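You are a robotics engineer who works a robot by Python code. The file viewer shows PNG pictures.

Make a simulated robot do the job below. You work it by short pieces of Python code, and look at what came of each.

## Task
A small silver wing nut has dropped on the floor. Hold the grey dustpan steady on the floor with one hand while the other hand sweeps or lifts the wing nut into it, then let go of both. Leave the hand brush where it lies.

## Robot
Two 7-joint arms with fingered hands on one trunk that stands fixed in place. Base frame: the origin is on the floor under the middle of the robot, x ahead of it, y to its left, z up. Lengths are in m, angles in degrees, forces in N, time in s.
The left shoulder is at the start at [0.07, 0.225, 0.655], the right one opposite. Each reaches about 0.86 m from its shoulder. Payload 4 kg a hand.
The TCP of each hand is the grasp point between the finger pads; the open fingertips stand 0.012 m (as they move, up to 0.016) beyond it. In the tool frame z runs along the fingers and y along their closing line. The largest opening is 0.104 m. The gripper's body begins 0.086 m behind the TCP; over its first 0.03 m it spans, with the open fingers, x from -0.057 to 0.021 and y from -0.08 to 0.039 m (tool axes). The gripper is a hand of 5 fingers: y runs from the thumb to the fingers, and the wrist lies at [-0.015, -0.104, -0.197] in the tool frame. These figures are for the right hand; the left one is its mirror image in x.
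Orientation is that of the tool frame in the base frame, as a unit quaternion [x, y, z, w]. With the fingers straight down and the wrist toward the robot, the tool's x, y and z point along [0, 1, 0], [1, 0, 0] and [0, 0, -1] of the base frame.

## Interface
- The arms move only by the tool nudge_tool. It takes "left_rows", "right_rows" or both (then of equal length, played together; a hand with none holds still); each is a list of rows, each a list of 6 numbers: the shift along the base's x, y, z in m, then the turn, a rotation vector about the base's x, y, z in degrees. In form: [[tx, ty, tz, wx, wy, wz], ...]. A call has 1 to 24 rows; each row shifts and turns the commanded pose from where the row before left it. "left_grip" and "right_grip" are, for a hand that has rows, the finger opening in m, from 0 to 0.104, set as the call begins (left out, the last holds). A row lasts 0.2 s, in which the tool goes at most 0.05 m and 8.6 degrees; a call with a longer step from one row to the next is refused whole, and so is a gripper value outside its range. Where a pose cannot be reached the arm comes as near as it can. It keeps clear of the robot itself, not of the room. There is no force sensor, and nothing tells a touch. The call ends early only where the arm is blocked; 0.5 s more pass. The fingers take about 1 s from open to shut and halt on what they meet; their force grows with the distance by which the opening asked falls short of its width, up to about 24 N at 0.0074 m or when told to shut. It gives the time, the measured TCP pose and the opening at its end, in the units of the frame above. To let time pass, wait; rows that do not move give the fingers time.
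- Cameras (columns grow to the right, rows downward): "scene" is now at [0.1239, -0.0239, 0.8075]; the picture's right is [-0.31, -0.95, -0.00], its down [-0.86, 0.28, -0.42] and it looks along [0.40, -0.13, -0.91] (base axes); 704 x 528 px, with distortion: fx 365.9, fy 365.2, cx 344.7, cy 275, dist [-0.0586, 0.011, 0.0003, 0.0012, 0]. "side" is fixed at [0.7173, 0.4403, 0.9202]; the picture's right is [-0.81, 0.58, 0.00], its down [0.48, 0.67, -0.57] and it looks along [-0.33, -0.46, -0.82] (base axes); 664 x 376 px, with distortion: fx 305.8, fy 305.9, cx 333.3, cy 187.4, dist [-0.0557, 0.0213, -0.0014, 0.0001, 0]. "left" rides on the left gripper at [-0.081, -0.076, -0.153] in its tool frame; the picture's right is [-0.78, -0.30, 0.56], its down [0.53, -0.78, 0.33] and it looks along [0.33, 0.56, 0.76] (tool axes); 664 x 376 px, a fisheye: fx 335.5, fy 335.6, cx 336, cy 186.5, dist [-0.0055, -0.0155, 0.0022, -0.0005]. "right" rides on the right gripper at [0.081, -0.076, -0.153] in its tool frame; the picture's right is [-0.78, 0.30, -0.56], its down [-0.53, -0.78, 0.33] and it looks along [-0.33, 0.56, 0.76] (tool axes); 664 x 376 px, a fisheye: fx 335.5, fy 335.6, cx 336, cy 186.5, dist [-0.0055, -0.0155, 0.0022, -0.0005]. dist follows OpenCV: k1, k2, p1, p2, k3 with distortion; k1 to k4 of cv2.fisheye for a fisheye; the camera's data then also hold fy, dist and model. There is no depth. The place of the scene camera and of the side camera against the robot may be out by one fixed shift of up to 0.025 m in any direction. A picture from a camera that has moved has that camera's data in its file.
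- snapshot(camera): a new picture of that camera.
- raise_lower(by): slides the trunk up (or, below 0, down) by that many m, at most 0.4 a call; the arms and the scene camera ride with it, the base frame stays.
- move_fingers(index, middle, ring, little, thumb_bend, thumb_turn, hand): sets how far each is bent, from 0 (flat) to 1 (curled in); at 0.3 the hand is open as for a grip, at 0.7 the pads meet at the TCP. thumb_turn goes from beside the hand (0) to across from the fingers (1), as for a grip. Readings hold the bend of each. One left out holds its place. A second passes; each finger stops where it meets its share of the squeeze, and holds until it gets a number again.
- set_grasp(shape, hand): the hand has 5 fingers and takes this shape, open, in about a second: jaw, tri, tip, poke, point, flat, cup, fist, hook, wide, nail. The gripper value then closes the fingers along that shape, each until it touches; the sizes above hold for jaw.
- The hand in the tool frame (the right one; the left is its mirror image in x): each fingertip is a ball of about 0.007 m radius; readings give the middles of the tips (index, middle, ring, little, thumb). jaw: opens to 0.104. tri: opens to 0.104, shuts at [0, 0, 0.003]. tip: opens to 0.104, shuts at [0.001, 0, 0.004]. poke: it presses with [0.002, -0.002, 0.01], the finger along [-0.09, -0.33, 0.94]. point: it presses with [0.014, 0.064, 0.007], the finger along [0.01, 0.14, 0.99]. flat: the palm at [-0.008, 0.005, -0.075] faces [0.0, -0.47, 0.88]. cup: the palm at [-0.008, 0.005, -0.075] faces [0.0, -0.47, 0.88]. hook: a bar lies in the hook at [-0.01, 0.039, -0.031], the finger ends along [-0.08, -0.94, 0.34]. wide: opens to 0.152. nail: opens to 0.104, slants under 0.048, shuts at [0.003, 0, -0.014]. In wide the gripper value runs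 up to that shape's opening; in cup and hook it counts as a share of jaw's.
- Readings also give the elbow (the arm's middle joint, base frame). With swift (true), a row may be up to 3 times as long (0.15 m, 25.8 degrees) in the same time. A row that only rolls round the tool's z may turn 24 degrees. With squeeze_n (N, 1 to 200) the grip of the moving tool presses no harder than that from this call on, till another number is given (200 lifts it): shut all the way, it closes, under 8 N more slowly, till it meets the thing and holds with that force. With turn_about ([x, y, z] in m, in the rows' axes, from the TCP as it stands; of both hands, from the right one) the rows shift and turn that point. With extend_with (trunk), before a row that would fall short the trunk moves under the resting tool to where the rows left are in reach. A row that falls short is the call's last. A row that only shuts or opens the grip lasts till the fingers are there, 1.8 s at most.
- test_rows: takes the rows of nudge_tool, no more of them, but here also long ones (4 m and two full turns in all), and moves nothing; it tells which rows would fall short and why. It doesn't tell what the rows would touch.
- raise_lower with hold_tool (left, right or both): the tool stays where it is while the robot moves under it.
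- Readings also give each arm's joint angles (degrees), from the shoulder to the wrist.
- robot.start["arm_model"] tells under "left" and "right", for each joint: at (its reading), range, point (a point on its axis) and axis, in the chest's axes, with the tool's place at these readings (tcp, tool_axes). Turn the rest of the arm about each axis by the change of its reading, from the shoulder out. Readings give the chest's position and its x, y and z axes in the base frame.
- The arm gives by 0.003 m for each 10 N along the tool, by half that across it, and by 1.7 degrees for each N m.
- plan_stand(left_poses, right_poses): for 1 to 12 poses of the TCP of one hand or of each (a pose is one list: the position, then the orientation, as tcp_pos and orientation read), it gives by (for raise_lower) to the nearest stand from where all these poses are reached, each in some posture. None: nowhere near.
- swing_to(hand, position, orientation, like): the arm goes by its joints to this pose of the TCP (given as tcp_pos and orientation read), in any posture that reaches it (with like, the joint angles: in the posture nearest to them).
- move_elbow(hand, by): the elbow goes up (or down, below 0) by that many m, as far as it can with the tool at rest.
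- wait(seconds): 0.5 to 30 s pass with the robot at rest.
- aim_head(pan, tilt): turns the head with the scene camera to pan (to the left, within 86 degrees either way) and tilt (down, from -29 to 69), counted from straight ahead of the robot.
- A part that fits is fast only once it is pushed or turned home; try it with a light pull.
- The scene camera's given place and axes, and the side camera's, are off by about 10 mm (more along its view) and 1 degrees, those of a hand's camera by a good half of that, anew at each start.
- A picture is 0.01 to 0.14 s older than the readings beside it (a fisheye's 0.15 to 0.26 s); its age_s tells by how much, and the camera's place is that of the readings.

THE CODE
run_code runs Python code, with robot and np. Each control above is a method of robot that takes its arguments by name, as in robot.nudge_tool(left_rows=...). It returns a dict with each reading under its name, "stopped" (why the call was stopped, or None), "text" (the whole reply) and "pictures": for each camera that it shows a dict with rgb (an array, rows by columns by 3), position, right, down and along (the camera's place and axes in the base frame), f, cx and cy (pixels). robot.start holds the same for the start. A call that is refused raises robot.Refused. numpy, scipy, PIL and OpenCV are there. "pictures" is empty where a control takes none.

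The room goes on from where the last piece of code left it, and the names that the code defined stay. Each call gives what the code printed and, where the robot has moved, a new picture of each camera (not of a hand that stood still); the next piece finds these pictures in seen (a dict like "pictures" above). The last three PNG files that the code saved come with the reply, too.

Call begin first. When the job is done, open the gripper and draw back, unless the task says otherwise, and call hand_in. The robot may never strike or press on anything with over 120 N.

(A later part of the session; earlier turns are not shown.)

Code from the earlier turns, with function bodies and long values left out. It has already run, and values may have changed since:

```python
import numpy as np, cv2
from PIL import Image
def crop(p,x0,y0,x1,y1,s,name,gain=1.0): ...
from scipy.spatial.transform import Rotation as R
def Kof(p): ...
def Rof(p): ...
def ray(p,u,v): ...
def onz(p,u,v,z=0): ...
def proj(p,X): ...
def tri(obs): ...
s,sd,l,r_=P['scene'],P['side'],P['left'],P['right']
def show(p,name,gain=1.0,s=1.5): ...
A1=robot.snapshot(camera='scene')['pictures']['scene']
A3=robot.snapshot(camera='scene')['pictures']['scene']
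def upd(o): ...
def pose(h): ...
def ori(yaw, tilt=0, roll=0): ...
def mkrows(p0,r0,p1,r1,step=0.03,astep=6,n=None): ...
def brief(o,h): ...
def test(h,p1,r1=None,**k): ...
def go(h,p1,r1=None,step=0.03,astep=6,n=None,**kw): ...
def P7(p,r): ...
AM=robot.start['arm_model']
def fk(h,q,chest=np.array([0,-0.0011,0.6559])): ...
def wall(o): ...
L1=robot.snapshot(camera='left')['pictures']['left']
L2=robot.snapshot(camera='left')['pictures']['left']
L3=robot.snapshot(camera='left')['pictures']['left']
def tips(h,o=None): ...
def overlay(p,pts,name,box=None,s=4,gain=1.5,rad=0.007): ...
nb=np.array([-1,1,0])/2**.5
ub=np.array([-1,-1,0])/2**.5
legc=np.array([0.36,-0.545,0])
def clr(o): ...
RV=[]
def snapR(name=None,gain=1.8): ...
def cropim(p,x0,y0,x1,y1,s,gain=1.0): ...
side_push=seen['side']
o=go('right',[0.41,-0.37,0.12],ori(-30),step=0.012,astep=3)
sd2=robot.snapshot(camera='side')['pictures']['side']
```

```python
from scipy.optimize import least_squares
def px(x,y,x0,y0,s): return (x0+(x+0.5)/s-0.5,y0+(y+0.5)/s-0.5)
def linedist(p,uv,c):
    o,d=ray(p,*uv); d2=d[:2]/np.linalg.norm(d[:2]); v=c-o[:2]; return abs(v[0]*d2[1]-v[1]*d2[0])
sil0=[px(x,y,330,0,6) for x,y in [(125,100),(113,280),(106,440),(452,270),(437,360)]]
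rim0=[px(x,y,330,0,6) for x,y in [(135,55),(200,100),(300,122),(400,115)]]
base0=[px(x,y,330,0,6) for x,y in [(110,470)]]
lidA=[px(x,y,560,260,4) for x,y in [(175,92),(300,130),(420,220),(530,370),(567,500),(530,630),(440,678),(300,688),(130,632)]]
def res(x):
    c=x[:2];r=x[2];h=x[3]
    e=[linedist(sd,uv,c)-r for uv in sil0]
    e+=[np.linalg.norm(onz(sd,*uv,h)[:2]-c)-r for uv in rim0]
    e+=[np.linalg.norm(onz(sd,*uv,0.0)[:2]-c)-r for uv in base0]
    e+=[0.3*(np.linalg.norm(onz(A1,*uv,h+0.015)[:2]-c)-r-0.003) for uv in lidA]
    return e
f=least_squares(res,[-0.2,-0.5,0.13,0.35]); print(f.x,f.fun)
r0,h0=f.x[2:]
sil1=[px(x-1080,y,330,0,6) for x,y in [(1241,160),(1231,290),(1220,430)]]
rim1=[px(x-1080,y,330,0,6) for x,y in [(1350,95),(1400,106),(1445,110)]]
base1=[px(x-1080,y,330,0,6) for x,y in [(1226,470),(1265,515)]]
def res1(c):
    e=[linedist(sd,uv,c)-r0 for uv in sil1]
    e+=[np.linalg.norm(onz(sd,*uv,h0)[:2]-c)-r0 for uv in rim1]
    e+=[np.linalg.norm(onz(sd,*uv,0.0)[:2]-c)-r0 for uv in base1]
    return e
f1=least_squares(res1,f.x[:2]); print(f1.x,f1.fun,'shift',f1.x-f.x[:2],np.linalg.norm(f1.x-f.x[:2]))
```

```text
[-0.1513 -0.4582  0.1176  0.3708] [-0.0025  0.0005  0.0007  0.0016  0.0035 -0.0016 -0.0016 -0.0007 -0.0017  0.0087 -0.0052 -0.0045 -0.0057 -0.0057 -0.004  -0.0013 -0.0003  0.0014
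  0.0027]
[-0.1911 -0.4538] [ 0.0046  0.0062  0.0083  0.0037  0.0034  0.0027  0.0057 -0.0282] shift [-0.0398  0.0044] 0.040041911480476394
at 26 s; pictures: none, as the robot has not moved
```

```python
binc=np.array([-0.185,-0.46])
def clr(o,pr=True):
    p,Rm,pts=fk('right',o['right_joint angles'],np.array(o['chest position']))
    e=pts[3]; dh=np.linalg.norm(e[:2]-binc)-0.118; dz=max(0,e[2]-0.41)
    g=np.hypot(dh,dz)-0.055
    b=((pts[[3,5,6]]-legc)@nb)
    if pr: print('   bench dist elbow,wrist',b.round(3),'z',pts[[3,5,6],2].round(3),'bin gap',round(g,3))
    return g,b
o=upd(robot.move_elbow(hand='right',by=0.12)); print(o['stopped']); brief(o,'right'); clr(o)
def ik_family(h,p,r,chest,q0):
    rng=np.array(AM[h]['range']); out=[]
    for ez in np.arange(0.3,0.62,0.04):
        def f(q):
            pp,Rm,pts=fk(h,q,chest)
            return np.r_[(pp-p)*100,(R.from_matrix(Rm)*r.inv()).as_rotvec()*30,(pts[3,2]-ez)*5]
        s_=least_squares(f,np.clip(q0,rng[:,0]+1,rng[:,1]-1),bounds=(rng[:,0],rng[:,1]))
        pp,Rm,pts=fk(h,s_.x,chest); print(round(ez,2),s_.x.round(0),'elbow',pts[3].round(3),'err',np.linalg.norm(pp-p).round(4))
ik_family('right',np.array([0.33,-0.56,0.0]),ori(-45,10),np.array([0,0,0.555]),np.array(o['right_joint angles']))
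```

```text
None
t 28.1 stopped None right [0.4136, -0.3689, 0.1187] [0.867, 0.499, 0.0, 0.002] open 0.0347 
  q [37.5, 73.4, -80.8, 119.3, 13.0, -65.0, 102.6] elbow [0.1426, -0.5358, 0.4681] chest [0.0001, 0.0002, 0.556]
   bench dist elbow,wrist [0.161 0.186 0.153] z [0.468 0.316 0.272] bin gap 0.17
0.3 [-29.  30.  15.  91.  -6. -35.  60.] elbow [-0.052 -0.396  0.3  ] err 0.0
0.34 [-32.  43.   3.  91. -12. -37.  83.] elbow [-0.04 -0.45  0.34] err 0.0
0.38 [-31.  55. -11.  91. -16. -40. 103.] elbow [-0.011 -0.493  0.38 ] err 0.0
0.42 [-21.  67. -33.  91. -18. -44. 122.] elbow [ 0.037 -0.525  0.42 ] err 0.0
0.46 [ 26.  75. -95.  91. -17. -49. 145.] elbow [ 0.114 -0.538  0.46 ] err 0.0
0.5 [  65.   67. -147.   91.  -15.  -54.  164.] elbow [ 0.188 -0.525  0.481] err 0.0
0.54 [  65.   67. -147.   91.  -15.  -54.  164.] elbow [ 0.188 -0.525  0.481] err 0.0001
0.58 [  65.   67. -147.   91.  -15.  -54.  164.] elbow [ 0.188 -0.525  0.481] err 0.0002
at 28 s; pictures: scene, side
```

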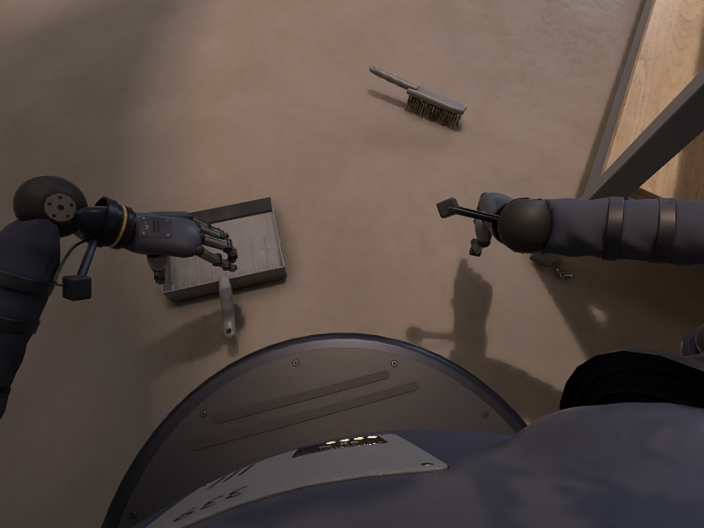

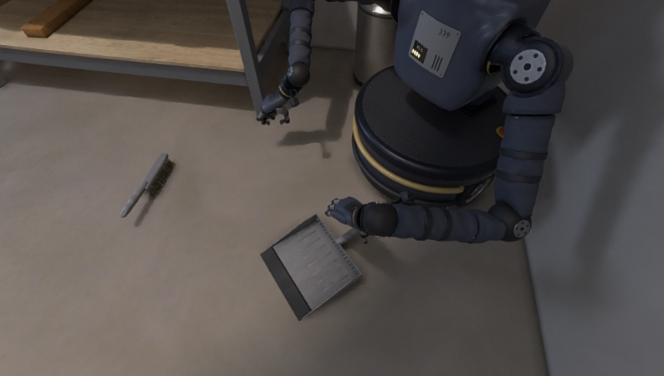

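```python
def ggo(p1,r1=None,chunk=0.03,achunk=7,step=0.015,astep=3.5,gmin=0.06,**kw):
    p0,r0=pose('right'); r1=r0 if r1 is None else r1
    dp=np.array(p1)-p0; dw=(r1*r0.inv()).as_rotvec(degrees=True)
    n=int(max(1,np.ceil(np.linalg.norm(dp)/chunk),np.ceil(np.linalg.norm(dw)/achunk)))
    for i in range(1,n+1):
        pc,rc=pose('right')
        rows=mkrows(pc,rc,p0+dp*i/n,R.from_rotvec(dw*i/n,degrees=True)*r0,step,astep)
        o=upd(robot.nudge_tool(right_rows=rows,**kw))
        g,b=clr(o,False)
        if o['stopped'] or g<gmin or b[0]<0.09:
            print('HALT at',i,'of',n,o['stopped'],g,b); brief(o,'right'); return False
    brief(o,'right'); clr(o); return True
pv=snapR()
print('nut',onz(RV[1],830/2,678/2,0.008),onz(pv,442,315,0.008))
print('leg',onz(RV[3],684/2,279/2),onz(RV[3],694/2,213/2))
ok=ggo([0.31,-0.45,0.07],ori(-45,5))
if ok: ok=ggo([0.25,-0.53,0.05],ori(-45,5))
snapR('a.png',2.5)
```

```text
nut [ 0.3381 -0.5898  0.008 ] [ 0.3404 -0.5903  0.008 ]
leg [ 0.3906 -0.545   0.    ] [ 0.4203 -0.5732  0.    ]
t 32.2 stopped None right [0.31, -0.451, 0.0717] [0.923, 0.382, 0.017, 0.039] open 0.0347 
  q [21.4, 81.0, -85.2, 118.4, -6.4, -65.7, 131.7] elbow [0.0975, -0.5462, 0.4926] chest [0.0002, 0.0002, 0.556]
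   bench dist elbow,wrist [0.184 0.223 0.187] z [0.49  0.259 0.218] bin gap 0.14
t 35.4 stopped None right [0.2502, -0.5286, 0.0486] [0.925, 0.378, 0.017, 0.037] open 0.0347 
  q [13.8, 87.2, -88.9, 109.6, -19.0, -53.3, 147.1] elbow [0.0816, -0.556, 0.5186] chest [0.0002, 0.0001, 0.556]
   bench dist elbow,wrist [0.193 0.21  0.173] z [0.521 0.237 0.196] bin gap 0.142
at 35 s; pictures: scene, right, side, a.png
```

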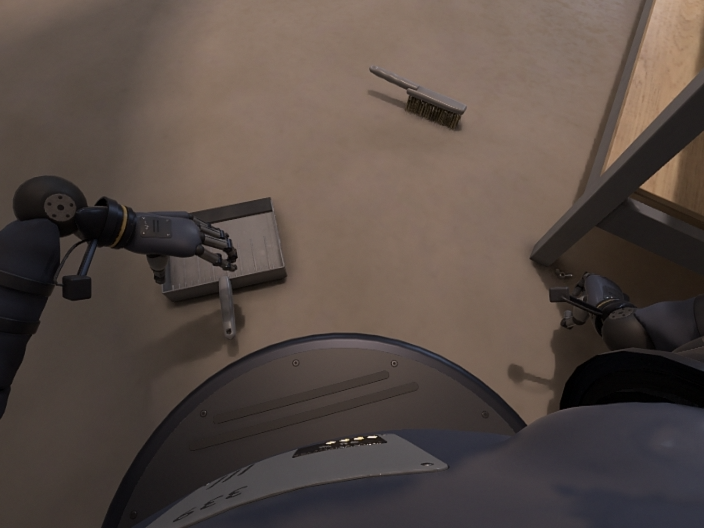

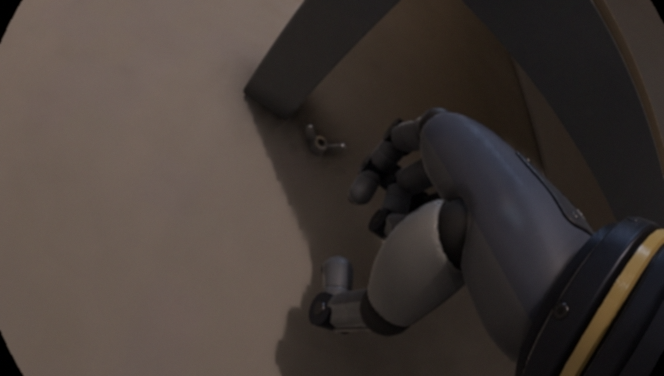

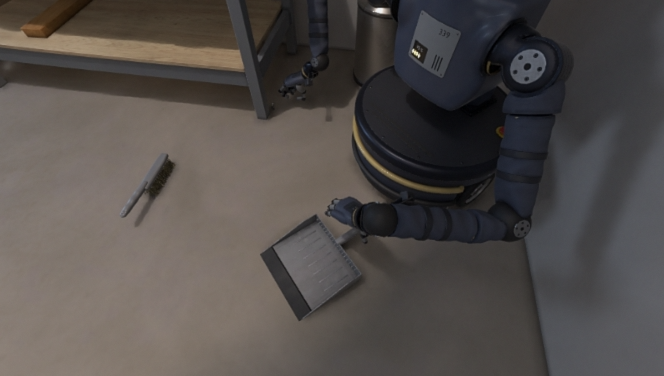

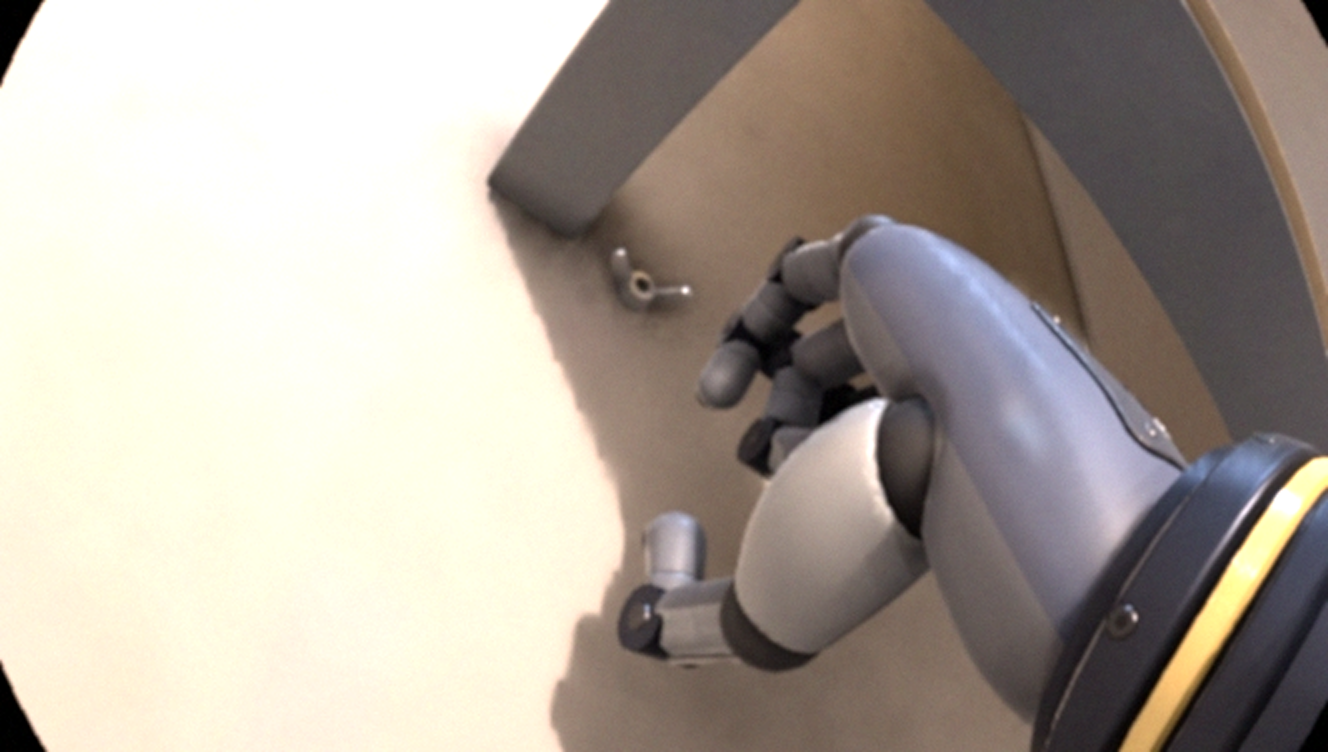

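```python
V0=RV[-1]
ggo([0.235,-0.535,0.14],ori(-45,12)); V1=snapR()
ggo([0.20,-0.58,0.04],ori(-35,5)); V2=snapR()
ggo([0.265,-0.535,0.02],ori(-45,5)); V3=snapR()
show(V1,'a.png',2,2);show(V2,'b.png',2,2);show(V3,'c.png',2,2)
```

```text
t 38.8 stopped None right [0.2351, -0.5339, 0.1407] [0.92, 0.379, 0.038, 0.095] open 0.0347 
  q [18.5, 99.9, -95.5, 124.6, -25.3, -62.0, 149.6] elbow [0.0558, -0.5528, 0.5927] chest [-0.0005, -0.0006, 0.5591]
   bench dist elbow,wrist [0.209 0.24  0.198] z [0.594 0.312 0.276] bin gap 0.176
t 41.9 stopped None right [0.1979, -0.5809, 0.0401] [0.885, 0.463, 0.017, 0.04] open 0.0347 
  q [13.6, 89.6, -100.0, 99.2, -44.2, -45.5, 165.4] elbow [0.0729, -0.5551, 0.537] chest [-0.0004, -0.0007, 0.5592]
   bench dist elbow,wrist [0.197 0.206 0.169] z [0.537 0.229 0.188] bin gap 0.146
t 44.5 stopped None right [0.2653, -0.5348, 0.0197] [0.923, 0.382, 0.019, 0.042] open 0.0347 
  q [19.1, 81.5, -93.9, 102.0, -19.3, -51.8, 147.9] elbow [0.0917, -0.547, 0.4947] chest [-0.0005, -0.0006, 0.5592]
   bench dist elbow,wrist [0.188 0.196 0.159] z [0.494 0.207 0.166] bin gap 0.136
at 45 s; pictures: scene, right, side, a.png, b.png, c.png
```

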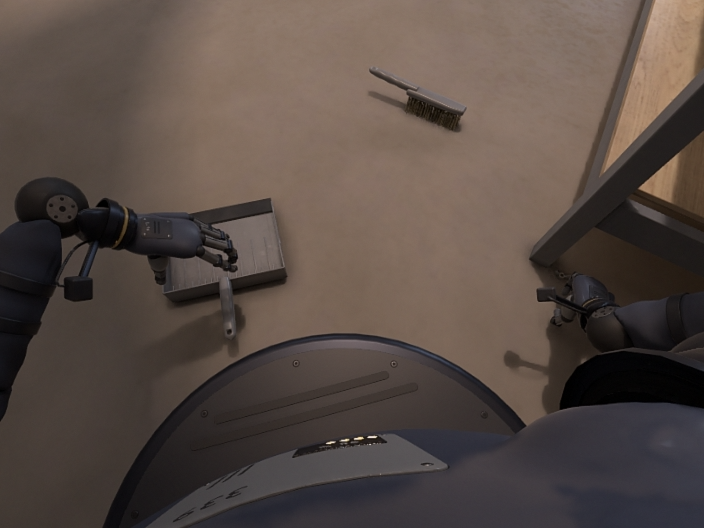

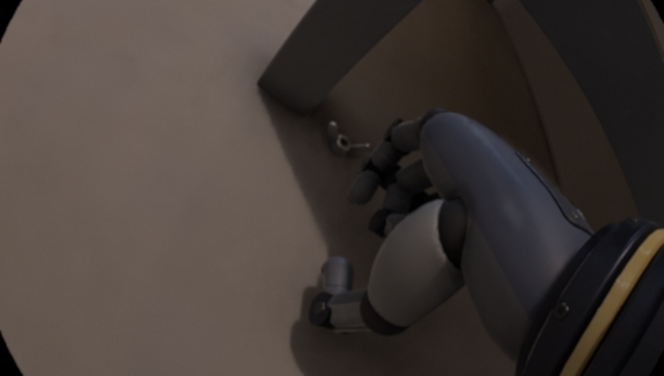

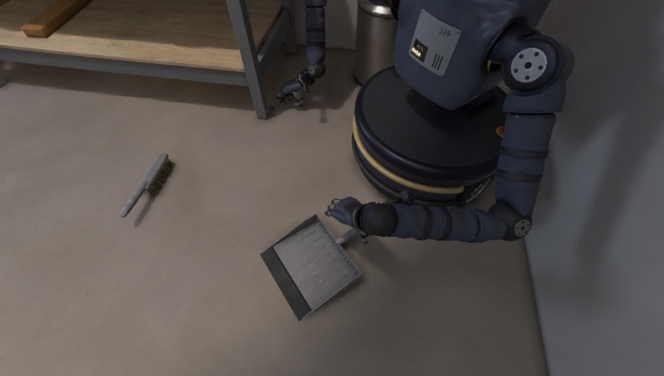

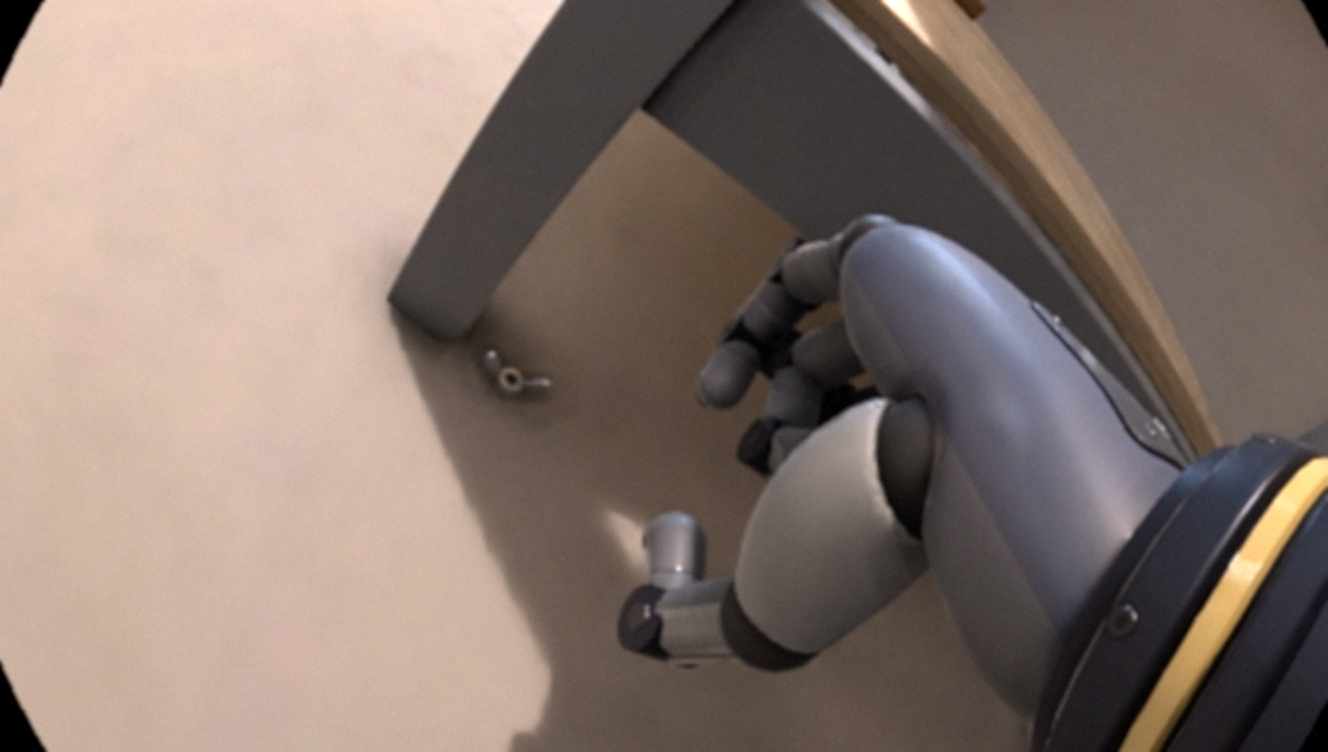

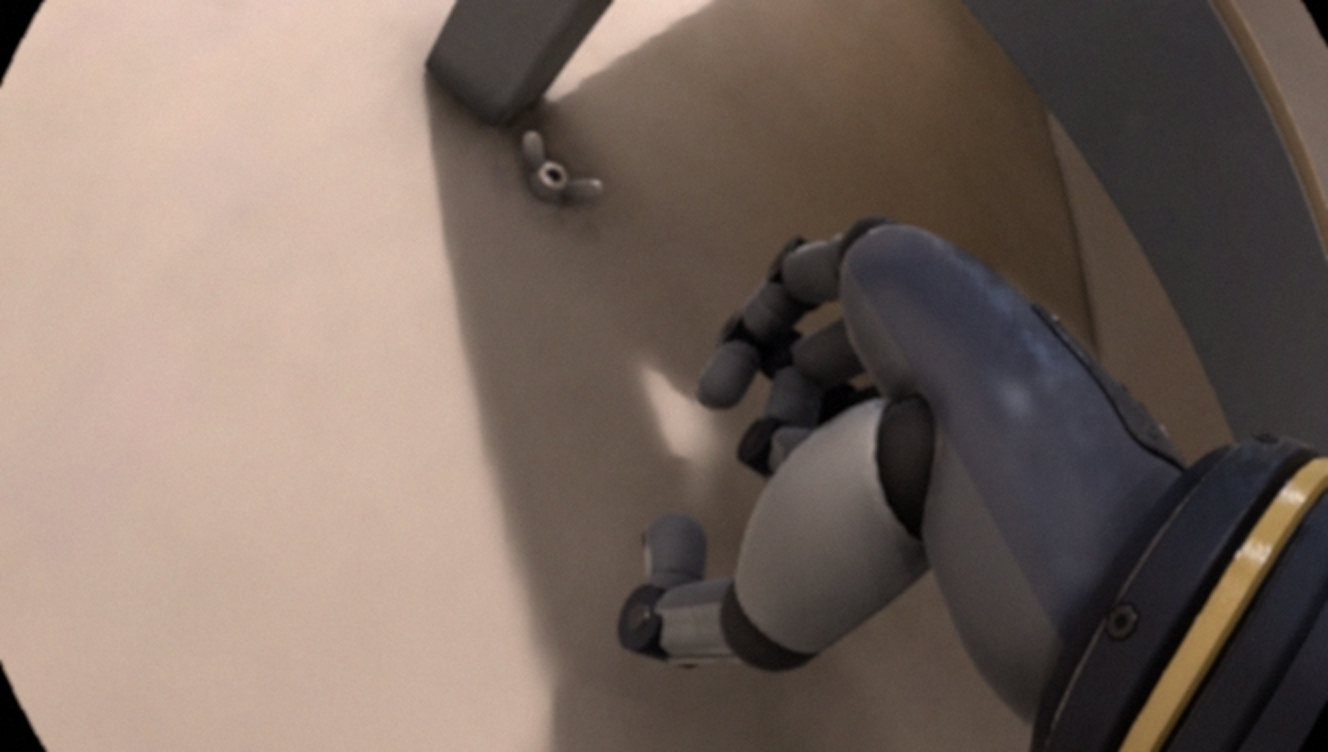

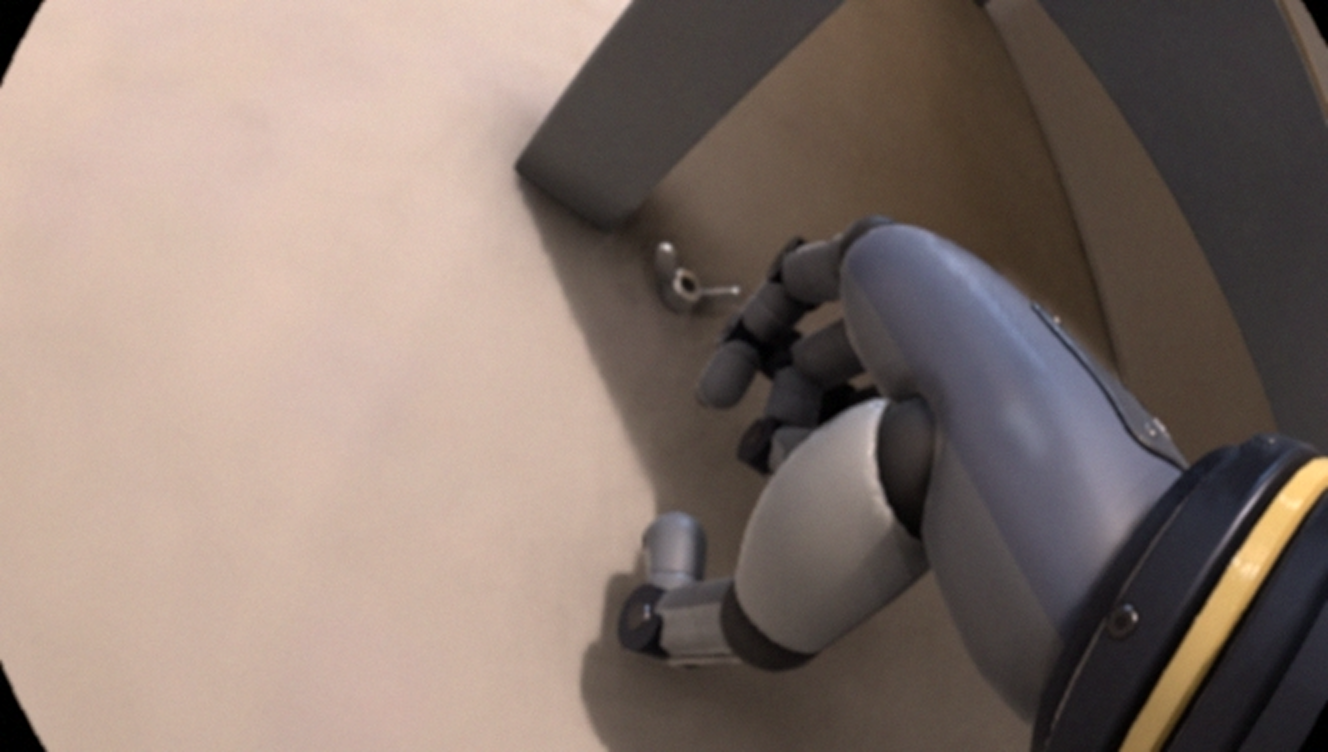

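```python
def h2(x,y): return ((x+0.5)/2-0.5,(y+0.5)/2-0.5)
def corr(p,c):
    q=dict(p); M=Rof(p); M2=M@R.from_rotvec(c[:3]).as_matrix()
    q['position']=np.array(p['position'])+M@c[3:6]; q['right'],q['down'],q['along']=M2.T
    return q
obsR={'hub':[(V0,h2(642,286)),(V1,h2(511,378)),(V2,h2(553,175)),(V3,h2(687,285)),(RV[1],h2(829,676))],
 'wA':[(V0,h2(620,253)),(V1,h2(492,355)),(V2,h2(531,135)),(V3,h2(665,246))],
 'wB':[(V0,h2(688,291)),(V1,h2(548,383)),(V2,h2(598,185)),(V3,h2(736,290))],
 'leg1':[(V0,h2(487,182)),(V1,h2(388,298)),(V2,h2(425,65)),(V3,h2(515,167)),(RV[3],h2(683,279))],
 'leg2':[(V0,h2(572,240)),(V1,h2(455,344)),(V2,h2(500,127)),(V3,h2(614,233))],
 'railb':[(V1,h2(641,107)),(RV[3],h2(1056,139))]}
known=[(RV[0],tips('right',RV[0]['o'])[i],px(x,y,250,100,4)) for i,(x,y) in enumerate([(413,222),(490,280),(577,318),(718,343),(202,945)])]
known+=[(V3,tips('right',V3['o'])[0],h2(719,387)),(V3,tips('right',V3['o'])[4],h2(675,541))]
names=list(obsR)
X0=np.concatenate([tri([(p,*uv) for p,uv in obsR[k]])[0] for k in names]); print(X0.reshape(-1,3))
def resB(x):
    c=x[:6]; X=x[6:].reshape(-1,3); e=[]
    for k,Xk in zip(names,X):
        for p,uv in obsR[k]: e+=list(proj(corr(p,c),Xk)-uv)
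        if k in('leg1','leg2'): e.append(Xk[2]/0.001)
    for p,Xk,uv in known: e+=list((proj(corr(p,c),Xk)-uv)/1.5)
    e+=list(c[:3]/0.012)+list(c[3:]/0.006)
    return np.array(e)
fB=least_squares(resB,np.r_[np.zeros(6),X0],x_scale=0.01)
cR=fB.x[:6]; print(np.degrees(cR[:3]),cR[3:]); PT=dict(zip(names,fB.x[6:].reshape(-1,3)))
for k in PT: print(k,PT[k],'n',(PT[k]-PT['hub'])@nb,'u',(PT[k]-PT['hub'])@ub)
print(fB.fun.round(1))
overlay(corr(V3,cR),list(tips('right',V3['o']))+[PT['hub']],'a.png',(250,60,470,376),4,2.5)
crop(V3,310,105,390,175,12,'b.png',3)
```

```text
[[ 0.3388 -0.591   0.0058]
 [ 0.3475 -0.5757  0.0181]
 [ 0.3287 -0.6036  0.0167]
 [ 0.3899 -0.5357  0.007 ]
 [ 0.364  -0.5695  0.0022]
 [ 0.3607 -0.5681  0.1694]]
[-1.0128 -1.2022  0.1852] [ 0.0031  0.0046 -0.004 ]
hub [ 0.3283 -0.5825  0.0061] n 0.0 u 0.0
wA [ 0.3398 -0.5708  0.0147] n 5.959289906459192e-05 u -0.016415848259374113
wB [ 0.3207 -0.5984  0.0131] n -0.005879262740059238 u 0.016656070871192318
leg1 [ 0.3844 -0.5321  0.0012] n -0.004074491178324948 u -0.07530273319110604
leg2 [ 0.3556 -0.5639 -0.0002] n -0.006183348141684886 u -0.032507084686879725
railb [ 0.3534 -0.5647  0.1662] n -0.005184526624335316 u -0.03035914802492895
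[-0.3 -0.6 -1.3  1.2  1.5 -1.2 -0.2  1.5  0.6 -0.8 -0.2 -0.8 -2.   0.1  2.3 -1.2 -0.4  2.1 -0.7 -0.8 -1.6 -0.1  2.  -0.9 -0.   1.9  0.3 -0.2 -0.9
  1.8  1.6 -1.3 -0.   1.7 -1.7 -1.2  1.2  1.2 -0.7  0.3  0.3  0.3 -1.2 -1.3  1.4 -0.2 -1.5  3.7  2.1 -3.3 -0.   0.2 -0.1 -0.9 -0.2  0.9 -1.2  0.3
 -0.3 -2.   1.5 -0.4 -0.  -0.1 -1.5 -1.7  0.3  0.5  0.8 -0.7]
at 45 s; pictures: a.png, b.png
```

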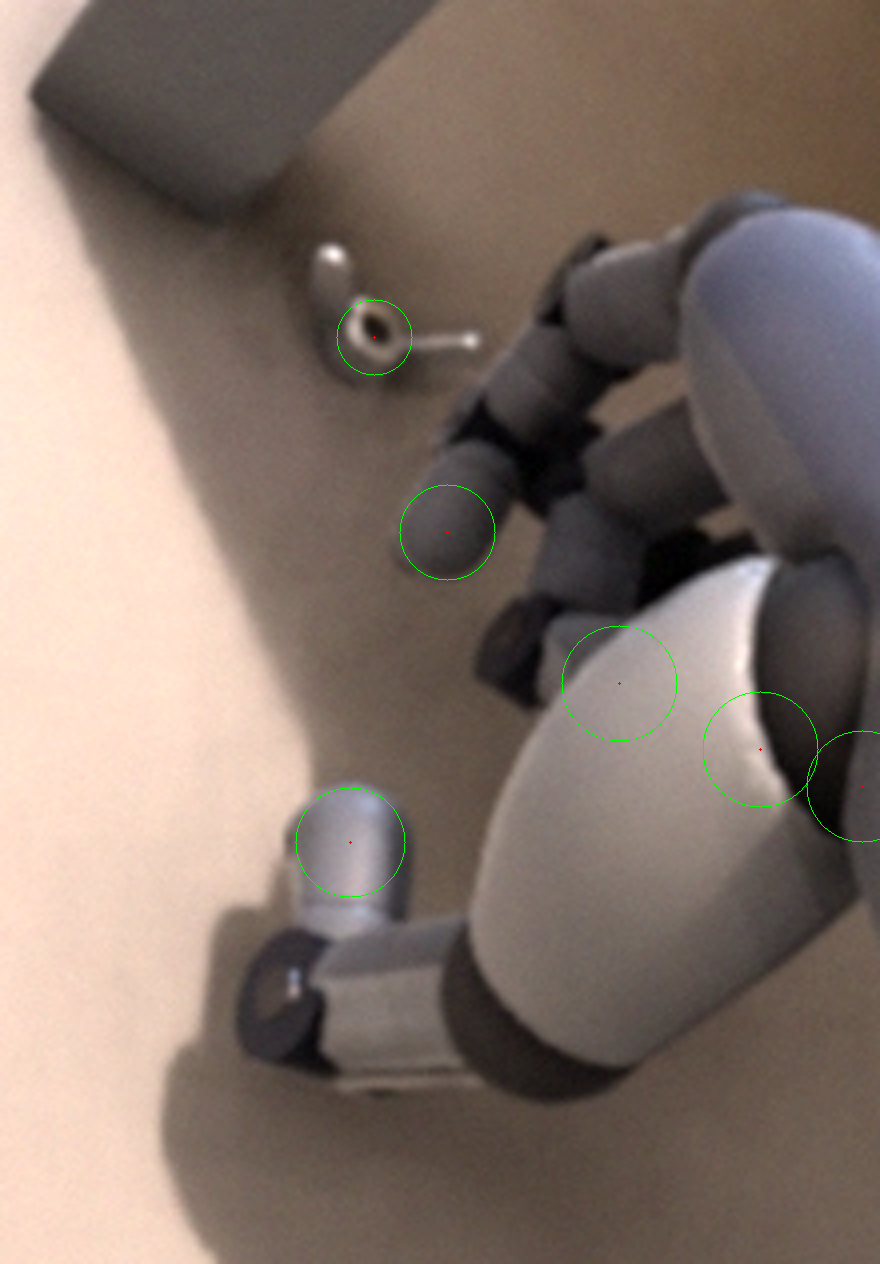

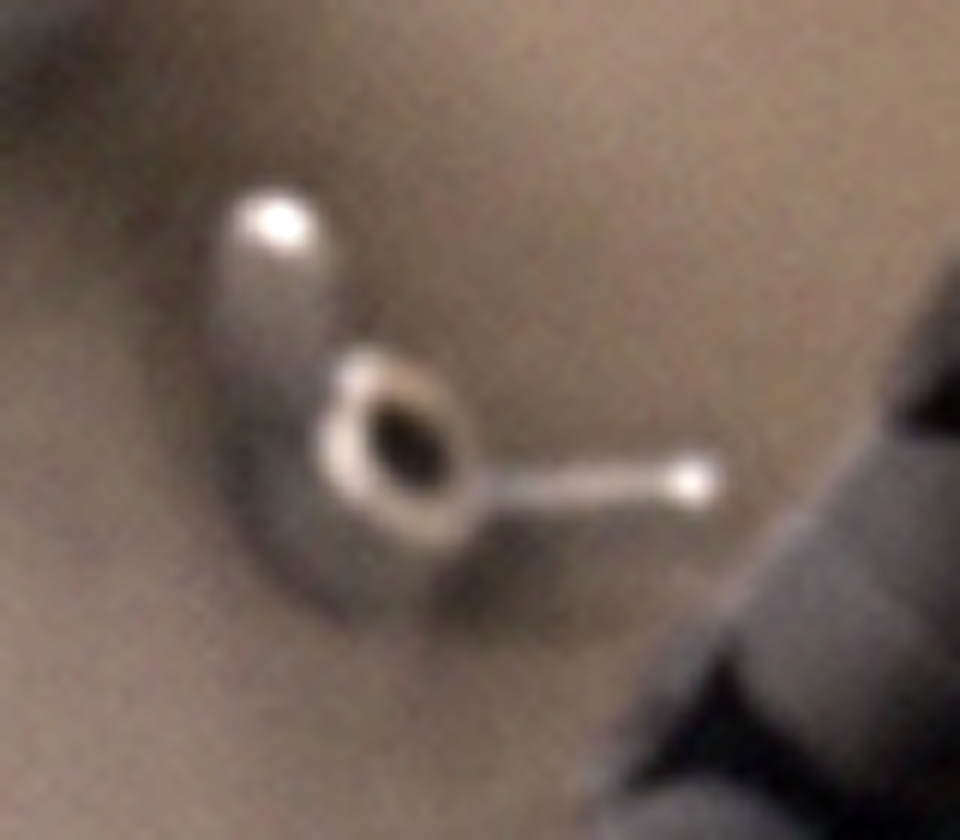

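```python
obsL={'hole':[(l,(479,363)),(L1,h2(1070,513)),(L2,h2(987,452)),(L3,h2(949,393))],
 'root':[(l,(448,283)),(L1,h2(857,514)),(L2,h2(804,552)),(L3,h2(720,533))],
 'backR':[(l,(528,241)),(L1,h2(877,314)),(L2,h2(744,385)),(L3,h2(656,329))],
 'backL':[(l,(376,320)),(L1,h2(838,731))],
 'lipR':[(l,(462,137)),(L1,h2(638,363))]}
oL={'left_tcp_pos':[0.4444,0.1345,0.1607],'left_orientation':[1.0,-0.003,0.001,-0.002],'left_fingertips':robot.start['left_fingertips']}
knownL=[(L3,tips('left',oL)[i],px(x,y,200,100,4)) for i,(x,y) in enumerate([(452,240),(380,300),(288,338),(145,360),(670,960)])]
nm=list(obsL)
X0=np.concatenate([tri([(p,*uv) for p,uv in obsL[k]])[0] for k in nm])
def resL(x):
    c=x[:6]; X=x[6:].reshape(-1,3); e=[]
    for k,Xk in zip(nm,X):
        for p,uv in obsL[k]: e+=list(proj(corr(p,c),Xk)-uv)
        if k=='lipR': e.append((Xk[2]-0.002)/0.002)
    for p,Xk,uv in knownL: e+=list((proj(corr(p,c),Xk)-uv)/1.5)
    e+=list(c[:3]/0.012)+list(c[3:]/0.006)
    return np.array(e)
fL=least_squares(resL,np.r_[np.zeros(6),X0],x_scale=0.01)
cL=fL.x[:6]; print(np.degrees(cL[:3]),cL[3:]); PL=dict(zip(nm,fL.x[6:].reshape(-1,3))); print(PL); print(fL.fun.round(1))
L3c=corr(L3,cL)
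print('width',onz(L3c,*h2(835,443),0.06),onz(L3c,*h2(860,483),0.06),'end',onz(L3c,*h2(983,385),0.066))
def ik(h,p,r,chest,q0,ez=None):
    rng=np.array(AM[h]['range'])
    def f(q):
        pp,Rm,pts=fk(h,q,chest)
        return np.r_[(pp-p)*100,(R.from_matrix(Rm)*r.inv()).as_rotvec()*30,(q-q0)*0.0005]
    s_=least_squares(f,np.clip(q0,rng[:,0]+1,rng[:,1]-1),bounds=(rng[:,0],rng[:,1]))
    pp,Rm,pts=fk(h,s_.x,chest); return s_.x,pts,np.linalg.norm(pp-p)
for cz in (0.559,0.52):
  for yaw,t in ((0,0),(30,0),(60,0),(60,15),(75,15)):
    p=np.array([0.575,0.07,0.0]); r=ori(yaw,t)
    q,pts,e=ik('right',p,r,np.array([0,0,cz]),np.array([40,20,-50,60,20,-30,40.]))
    print(cz,yaw,t,q.round(0),'elbow',pts[3].round(2),'err',round(e,4),'cam',(p+r.apply([0.081,-0.076,-0.153])).round(3),'wrist',pts[5].round(3))
```

```text
[ 0.117   0.8095 -0.001 ] [-0.0012  0.0046  0.0015]
{'hole': array([0.3647, 0.1189, 0.0615]), 'root': array([0.4801, 0.1154, 0.0537]), 'backR': array([ 0.4739, -0.0029,  0.0497]), 'backL': array([0.4816, 0.2373, 0.0393]), 'lipR': array([ 0.6856, -0.0078,  0.0025])}
[ 0.5  0.2 -0.6  1.  -0.9 -0.5  0.6 -0.3 -0.2 -0.2 -0.3 -0.3  0.6  0.7 -0.  -0.5  0.1 -0.3  0.3  0.6 -0.   0.1 -0.2 -0.4  0.   0.  -0.   0.  -0.2
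 -0.6  0.7  0.3  0.2  0.3  0.4 -0.5 -0.8 -0.4  0.1  0.9  0.3 -0.3  0.3  0.2  1.2 -0.  -0.2  0.8  0.2]
width [0.4153 0.1099 0.06  ] [0.4136 0.1303 0.06  ] end [0.3525 0.1255 0.066 ]
0.559 0 0 [ 36.  -9. -61.  44.  -6. -52.  65.] elbow [ 0.27 -0.16  0.3 ] err 0.0 cam [0.499 0.151 0.153] wrist [0.471 0.055 0.197]
0.559 30 0 [ 39.  -2. -65.  48.  20. -37.  27.] elbow [ 0.28 -0.2   0.31] err 0.0 cam [0.469 0.102 0.153] wrist [0.492 0.005 0.197]
0.559 60 0 [ 41.  -5. -53.  35.  56. -38. -41.] elbow [ 0.3  -0.18  0.32] err 0.0 cam [0.467 0.045 0.153] wrist [ 0.536 -0.028  0.197]
0.559 60 15 [ 33.  -2. -42.  41.  72. -32. -66.] elbow [ 0.26 -0.2   0.29] err 0.0 cam [0.448 0.013 0.128] wrist [ 0.512 -0.069  0.163]
0.559 75 15 [ 42. -10. -19.  17.  70. -48. -97.] elbow [ 0.3  -0.16  0.33] err 0.0 cam [ 0.468 -0.018  0.128] wrist [ 0.55  -0.081  0.163]
0.52 0 0 [ 36.  -6. -60.  55.  -4. -60.  62.] elbow [ 0.27 -0.17  0.26] err 0.0 cam [0.499 0.151 0.153] wrist [0.471 0.055 0.197]
0.52 30 0 [ 40.   2. -65.  58.  20. -45.  28.] elbow [ 0.29 -0.22  0.27] err 0.0 cam [0.469 0.102 0.153] wrist [0.492 0.005 0.197]
0.52 60 0 [ 43.   1. -60.  48.  55. -42. -28.] elbow [ 0.3  -0.21  0.29] err 0.0 cam [0.467 0.045 0.153] wrist [ 0.536 -0.028  0.197]
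0.52 60 15 [ 36.   6. -55.  54.  69. -30. -46.] elbow [ 0.27 -0.24  0.26] err 0.0 cam [0.448 0.013 0.128] wrist [ 0.512 -0.069  0.163]
0.52 75 15 [ 37.  -3. -35.  40.  72. -49. -78.] elbow [ 0.28 -0.2   0.27] err 0.0 cam [ 0.468 -0.018  0.128] wrist [ 0.55  -0.081  0.163]
at 45 s; pictures: none, as the robot has not moved
```

```python
ggo([0.265,-0.535,0.075],ori(-42,3))
o=upd(robot.raise_lower(by=-0.035)); brief(o,'right'); clr(o); brief(o,'left')
test('left',[0.39,0.118,0.05],ori(-91.7))
o=go('left',[0.39,0.118,0.10],ori(-91.7),step=0.012,left_grip=0.06); print(wall(o))
L4=robot.snapshot(camera='left')['pictures']['left']
hp=[PL['hole'],PL['root'],np.array([0.39,0.118,0.052])]
overlay(corr(L4,cL),list(tips('left'))+hp,'a.png',(200,60,600,376),3,2)
```

```text
t 46.2 stopped None right [0.267, -0.5372, 0.0763] [0.912, 0.408, 0.011, 0.026] open 0.0347 
  q [20.8, 91.6, -91.6, 111.1, -16.2, -47.0, 141.3] elbow [0.0685, -0.5529, 0.5487] chest [-0.0004, -0.0007, 0.5591]
   bench dist elbow,wrist [0.195 0.186 0.15 ] z [0.549 0.267 0.225] bin gap 0.155
t 47.2 stopped None right [0.2668, -0.5364, 0.0405] [0.913, 0.407, 0.008, 0.024] open 0.0347 
  q [23.3, 92.3, -93.6, 111.8, -15.2, -46.4, 140.2] elbow [0.0716, -0.5569, 0.5154] chest [0.001, -0.0002, 0.5205]
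   bench dist elbow,wrist [0.196 0.184 0.149] z [0.514 0.233 0.191] bin gap 0.133
t 47.2 stopped None left [0.4433, 0.1348, 0.1266] [1.0, -0.003, 0.001, -0.002] open 0.1037 
  q [22.5, 32.1, -30.1, 101.4, 70.1, -83.2, -55.9] elbow [0.1965, 0.3946, 0.2644] chest [0.001, -0.0002, 0.5205]
every row is in reach
left fingertips at the last pose, as now bent (base frame): [[0.382, 0.06, 0.046], [0.399, 0.059, 0.045], [0.416, 0.058, 0.049], [0.431, 0.06, 0.068], [0.392, 0.177, 0.046]]
t 48.9 stopped None left [0.39, 0.1165, 0.0991] [1.0, -0.013, 0.001, 0.002] open 0.0594 
  q [14.1, 33.6, -31.8, 108.7, 66.5, -78.5, -54.3] elbow [0.1536, 0.3983, 0.2514] chest [0.001, -0.0001, 0.5204]
0.18405989514285828
at 49 s; pictures: scene, right, left, side, a.png
```

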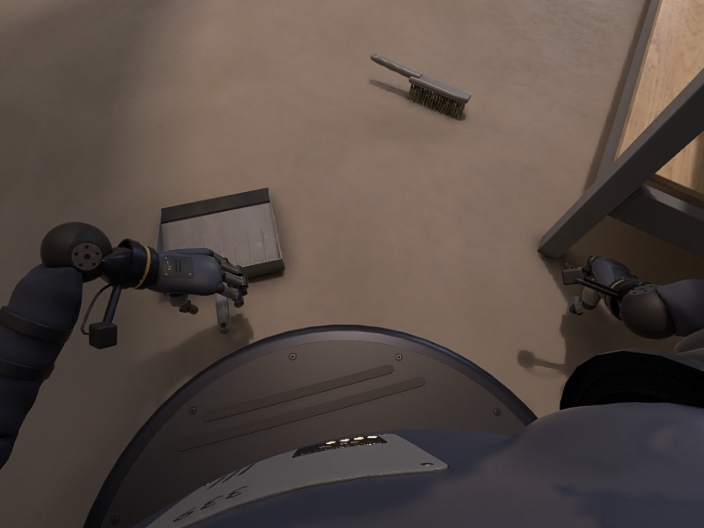

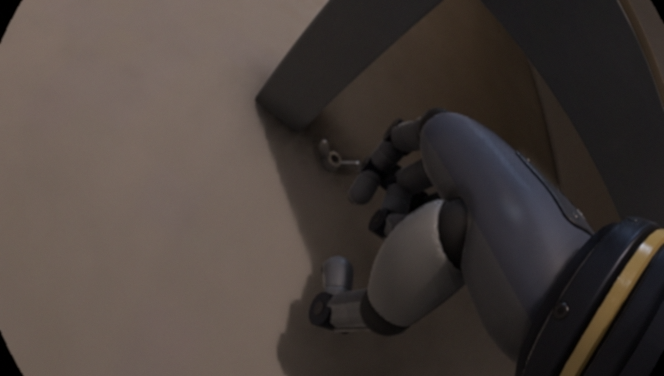

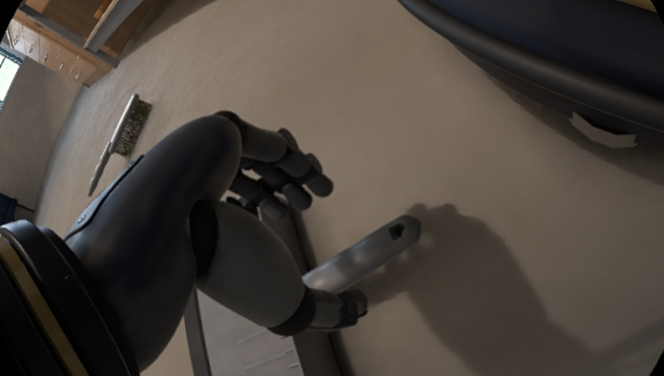

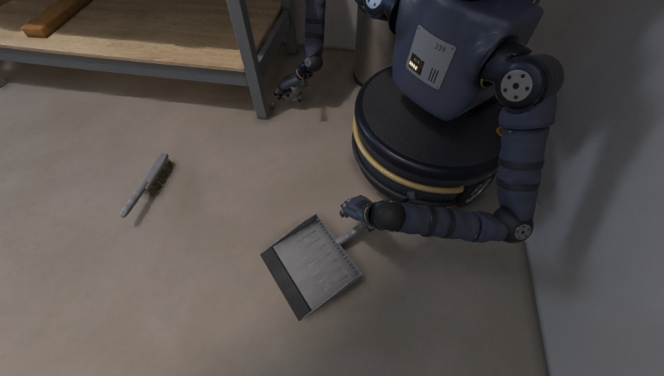

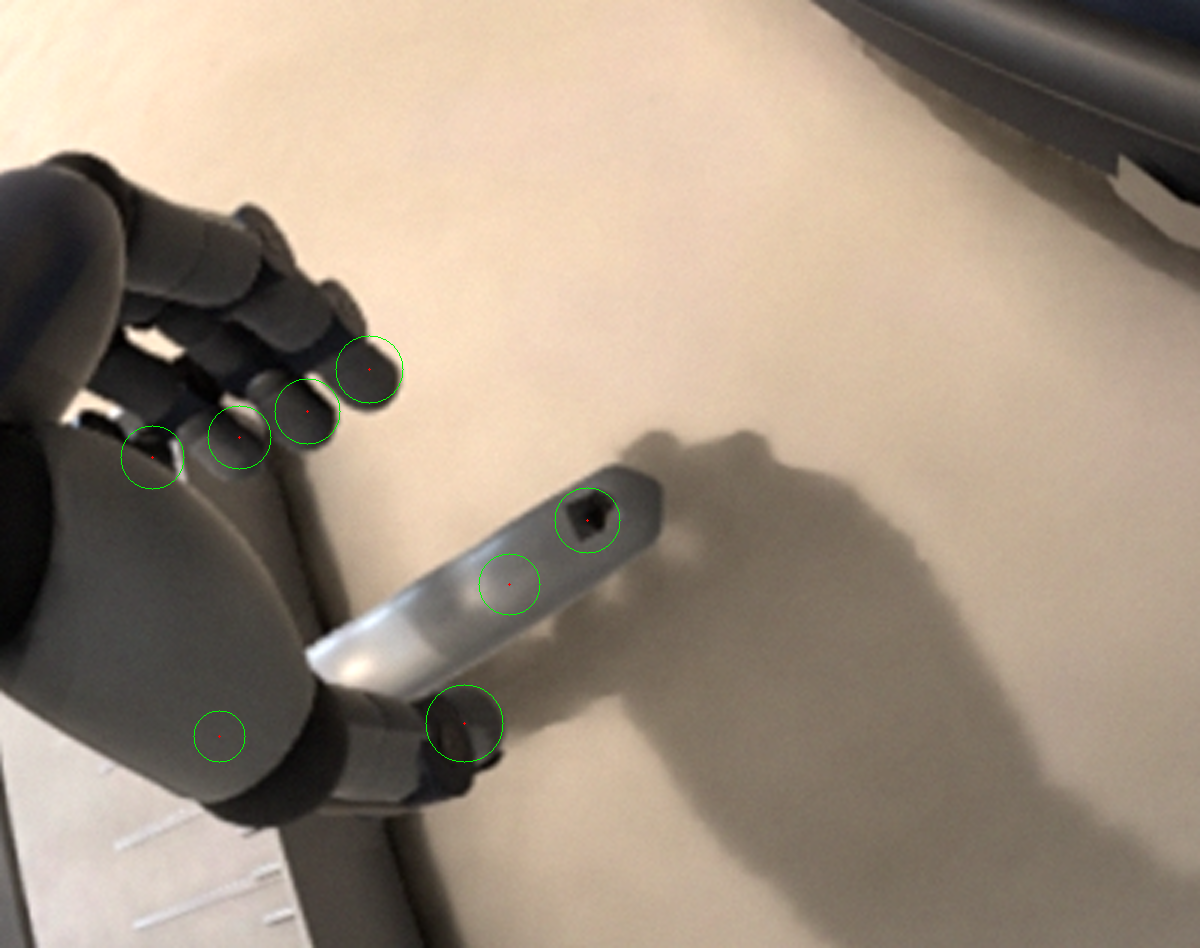

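```python
S_before=robot.snapshot(camera='scene')['pictures']['scene']
o=go('left',[0.392,0.1185,0.053],ori(-91.7),step=0.008); print(wall(o))
p0,r0_=pose('left')
L5=robot.snapshot(camera='left')['pictures']['left']
overlay(corr(L5,cL),list(tips('left'))+hp,'a.png',(200,60,600,376),3,2)
o=upd(robot.nudge_tool(left_rows=[[0]*6]*3,left_grip=0.034)); brief(o,'left')
L6=robot.snapshot(camera='left')['pictures']['left']
overlay(corr(L6,cL),list(tips('left'))+hp,'b.png',(200,60,600,376),3,2); print(tips('left'))
```

```text
t 50.6 stopped None left [0.3909, 0.1204, 0.0508] [1.0, -0.014, -0.004, 0.0] open 0.0594 
  q [12.6, 32.0, -33.7, 101.3, 65.6, -74.1, -60.6] elbow [0.1475, 0.3881, 0.2468] chest [0.0009, -0.0002, 0.5204]
0.18695903294572314
t 52.0 stopped None left [0.391, 0.1205, 0.0509] [1.0, -0.014, -0.003, 0.0] open 0.0327 
  q [12.6, 32.0, -33.7, 101.3, 65.5, -74.1, -60.6] elbow [0.1475, 0.3881, 0.2468] chest [0.0009, -0.0002, 0.5204]
[[0.3846 0.0969 0.0473]
 [0.4017 0.0959 0.047 ]
 [0.4169 0.0952 0.0502]
 [0.433  0.093  0.0626]
 [0.3914 0.1457 0.0468]]
at 52 s; pictures: scene, left, side, a.png, b.png
```

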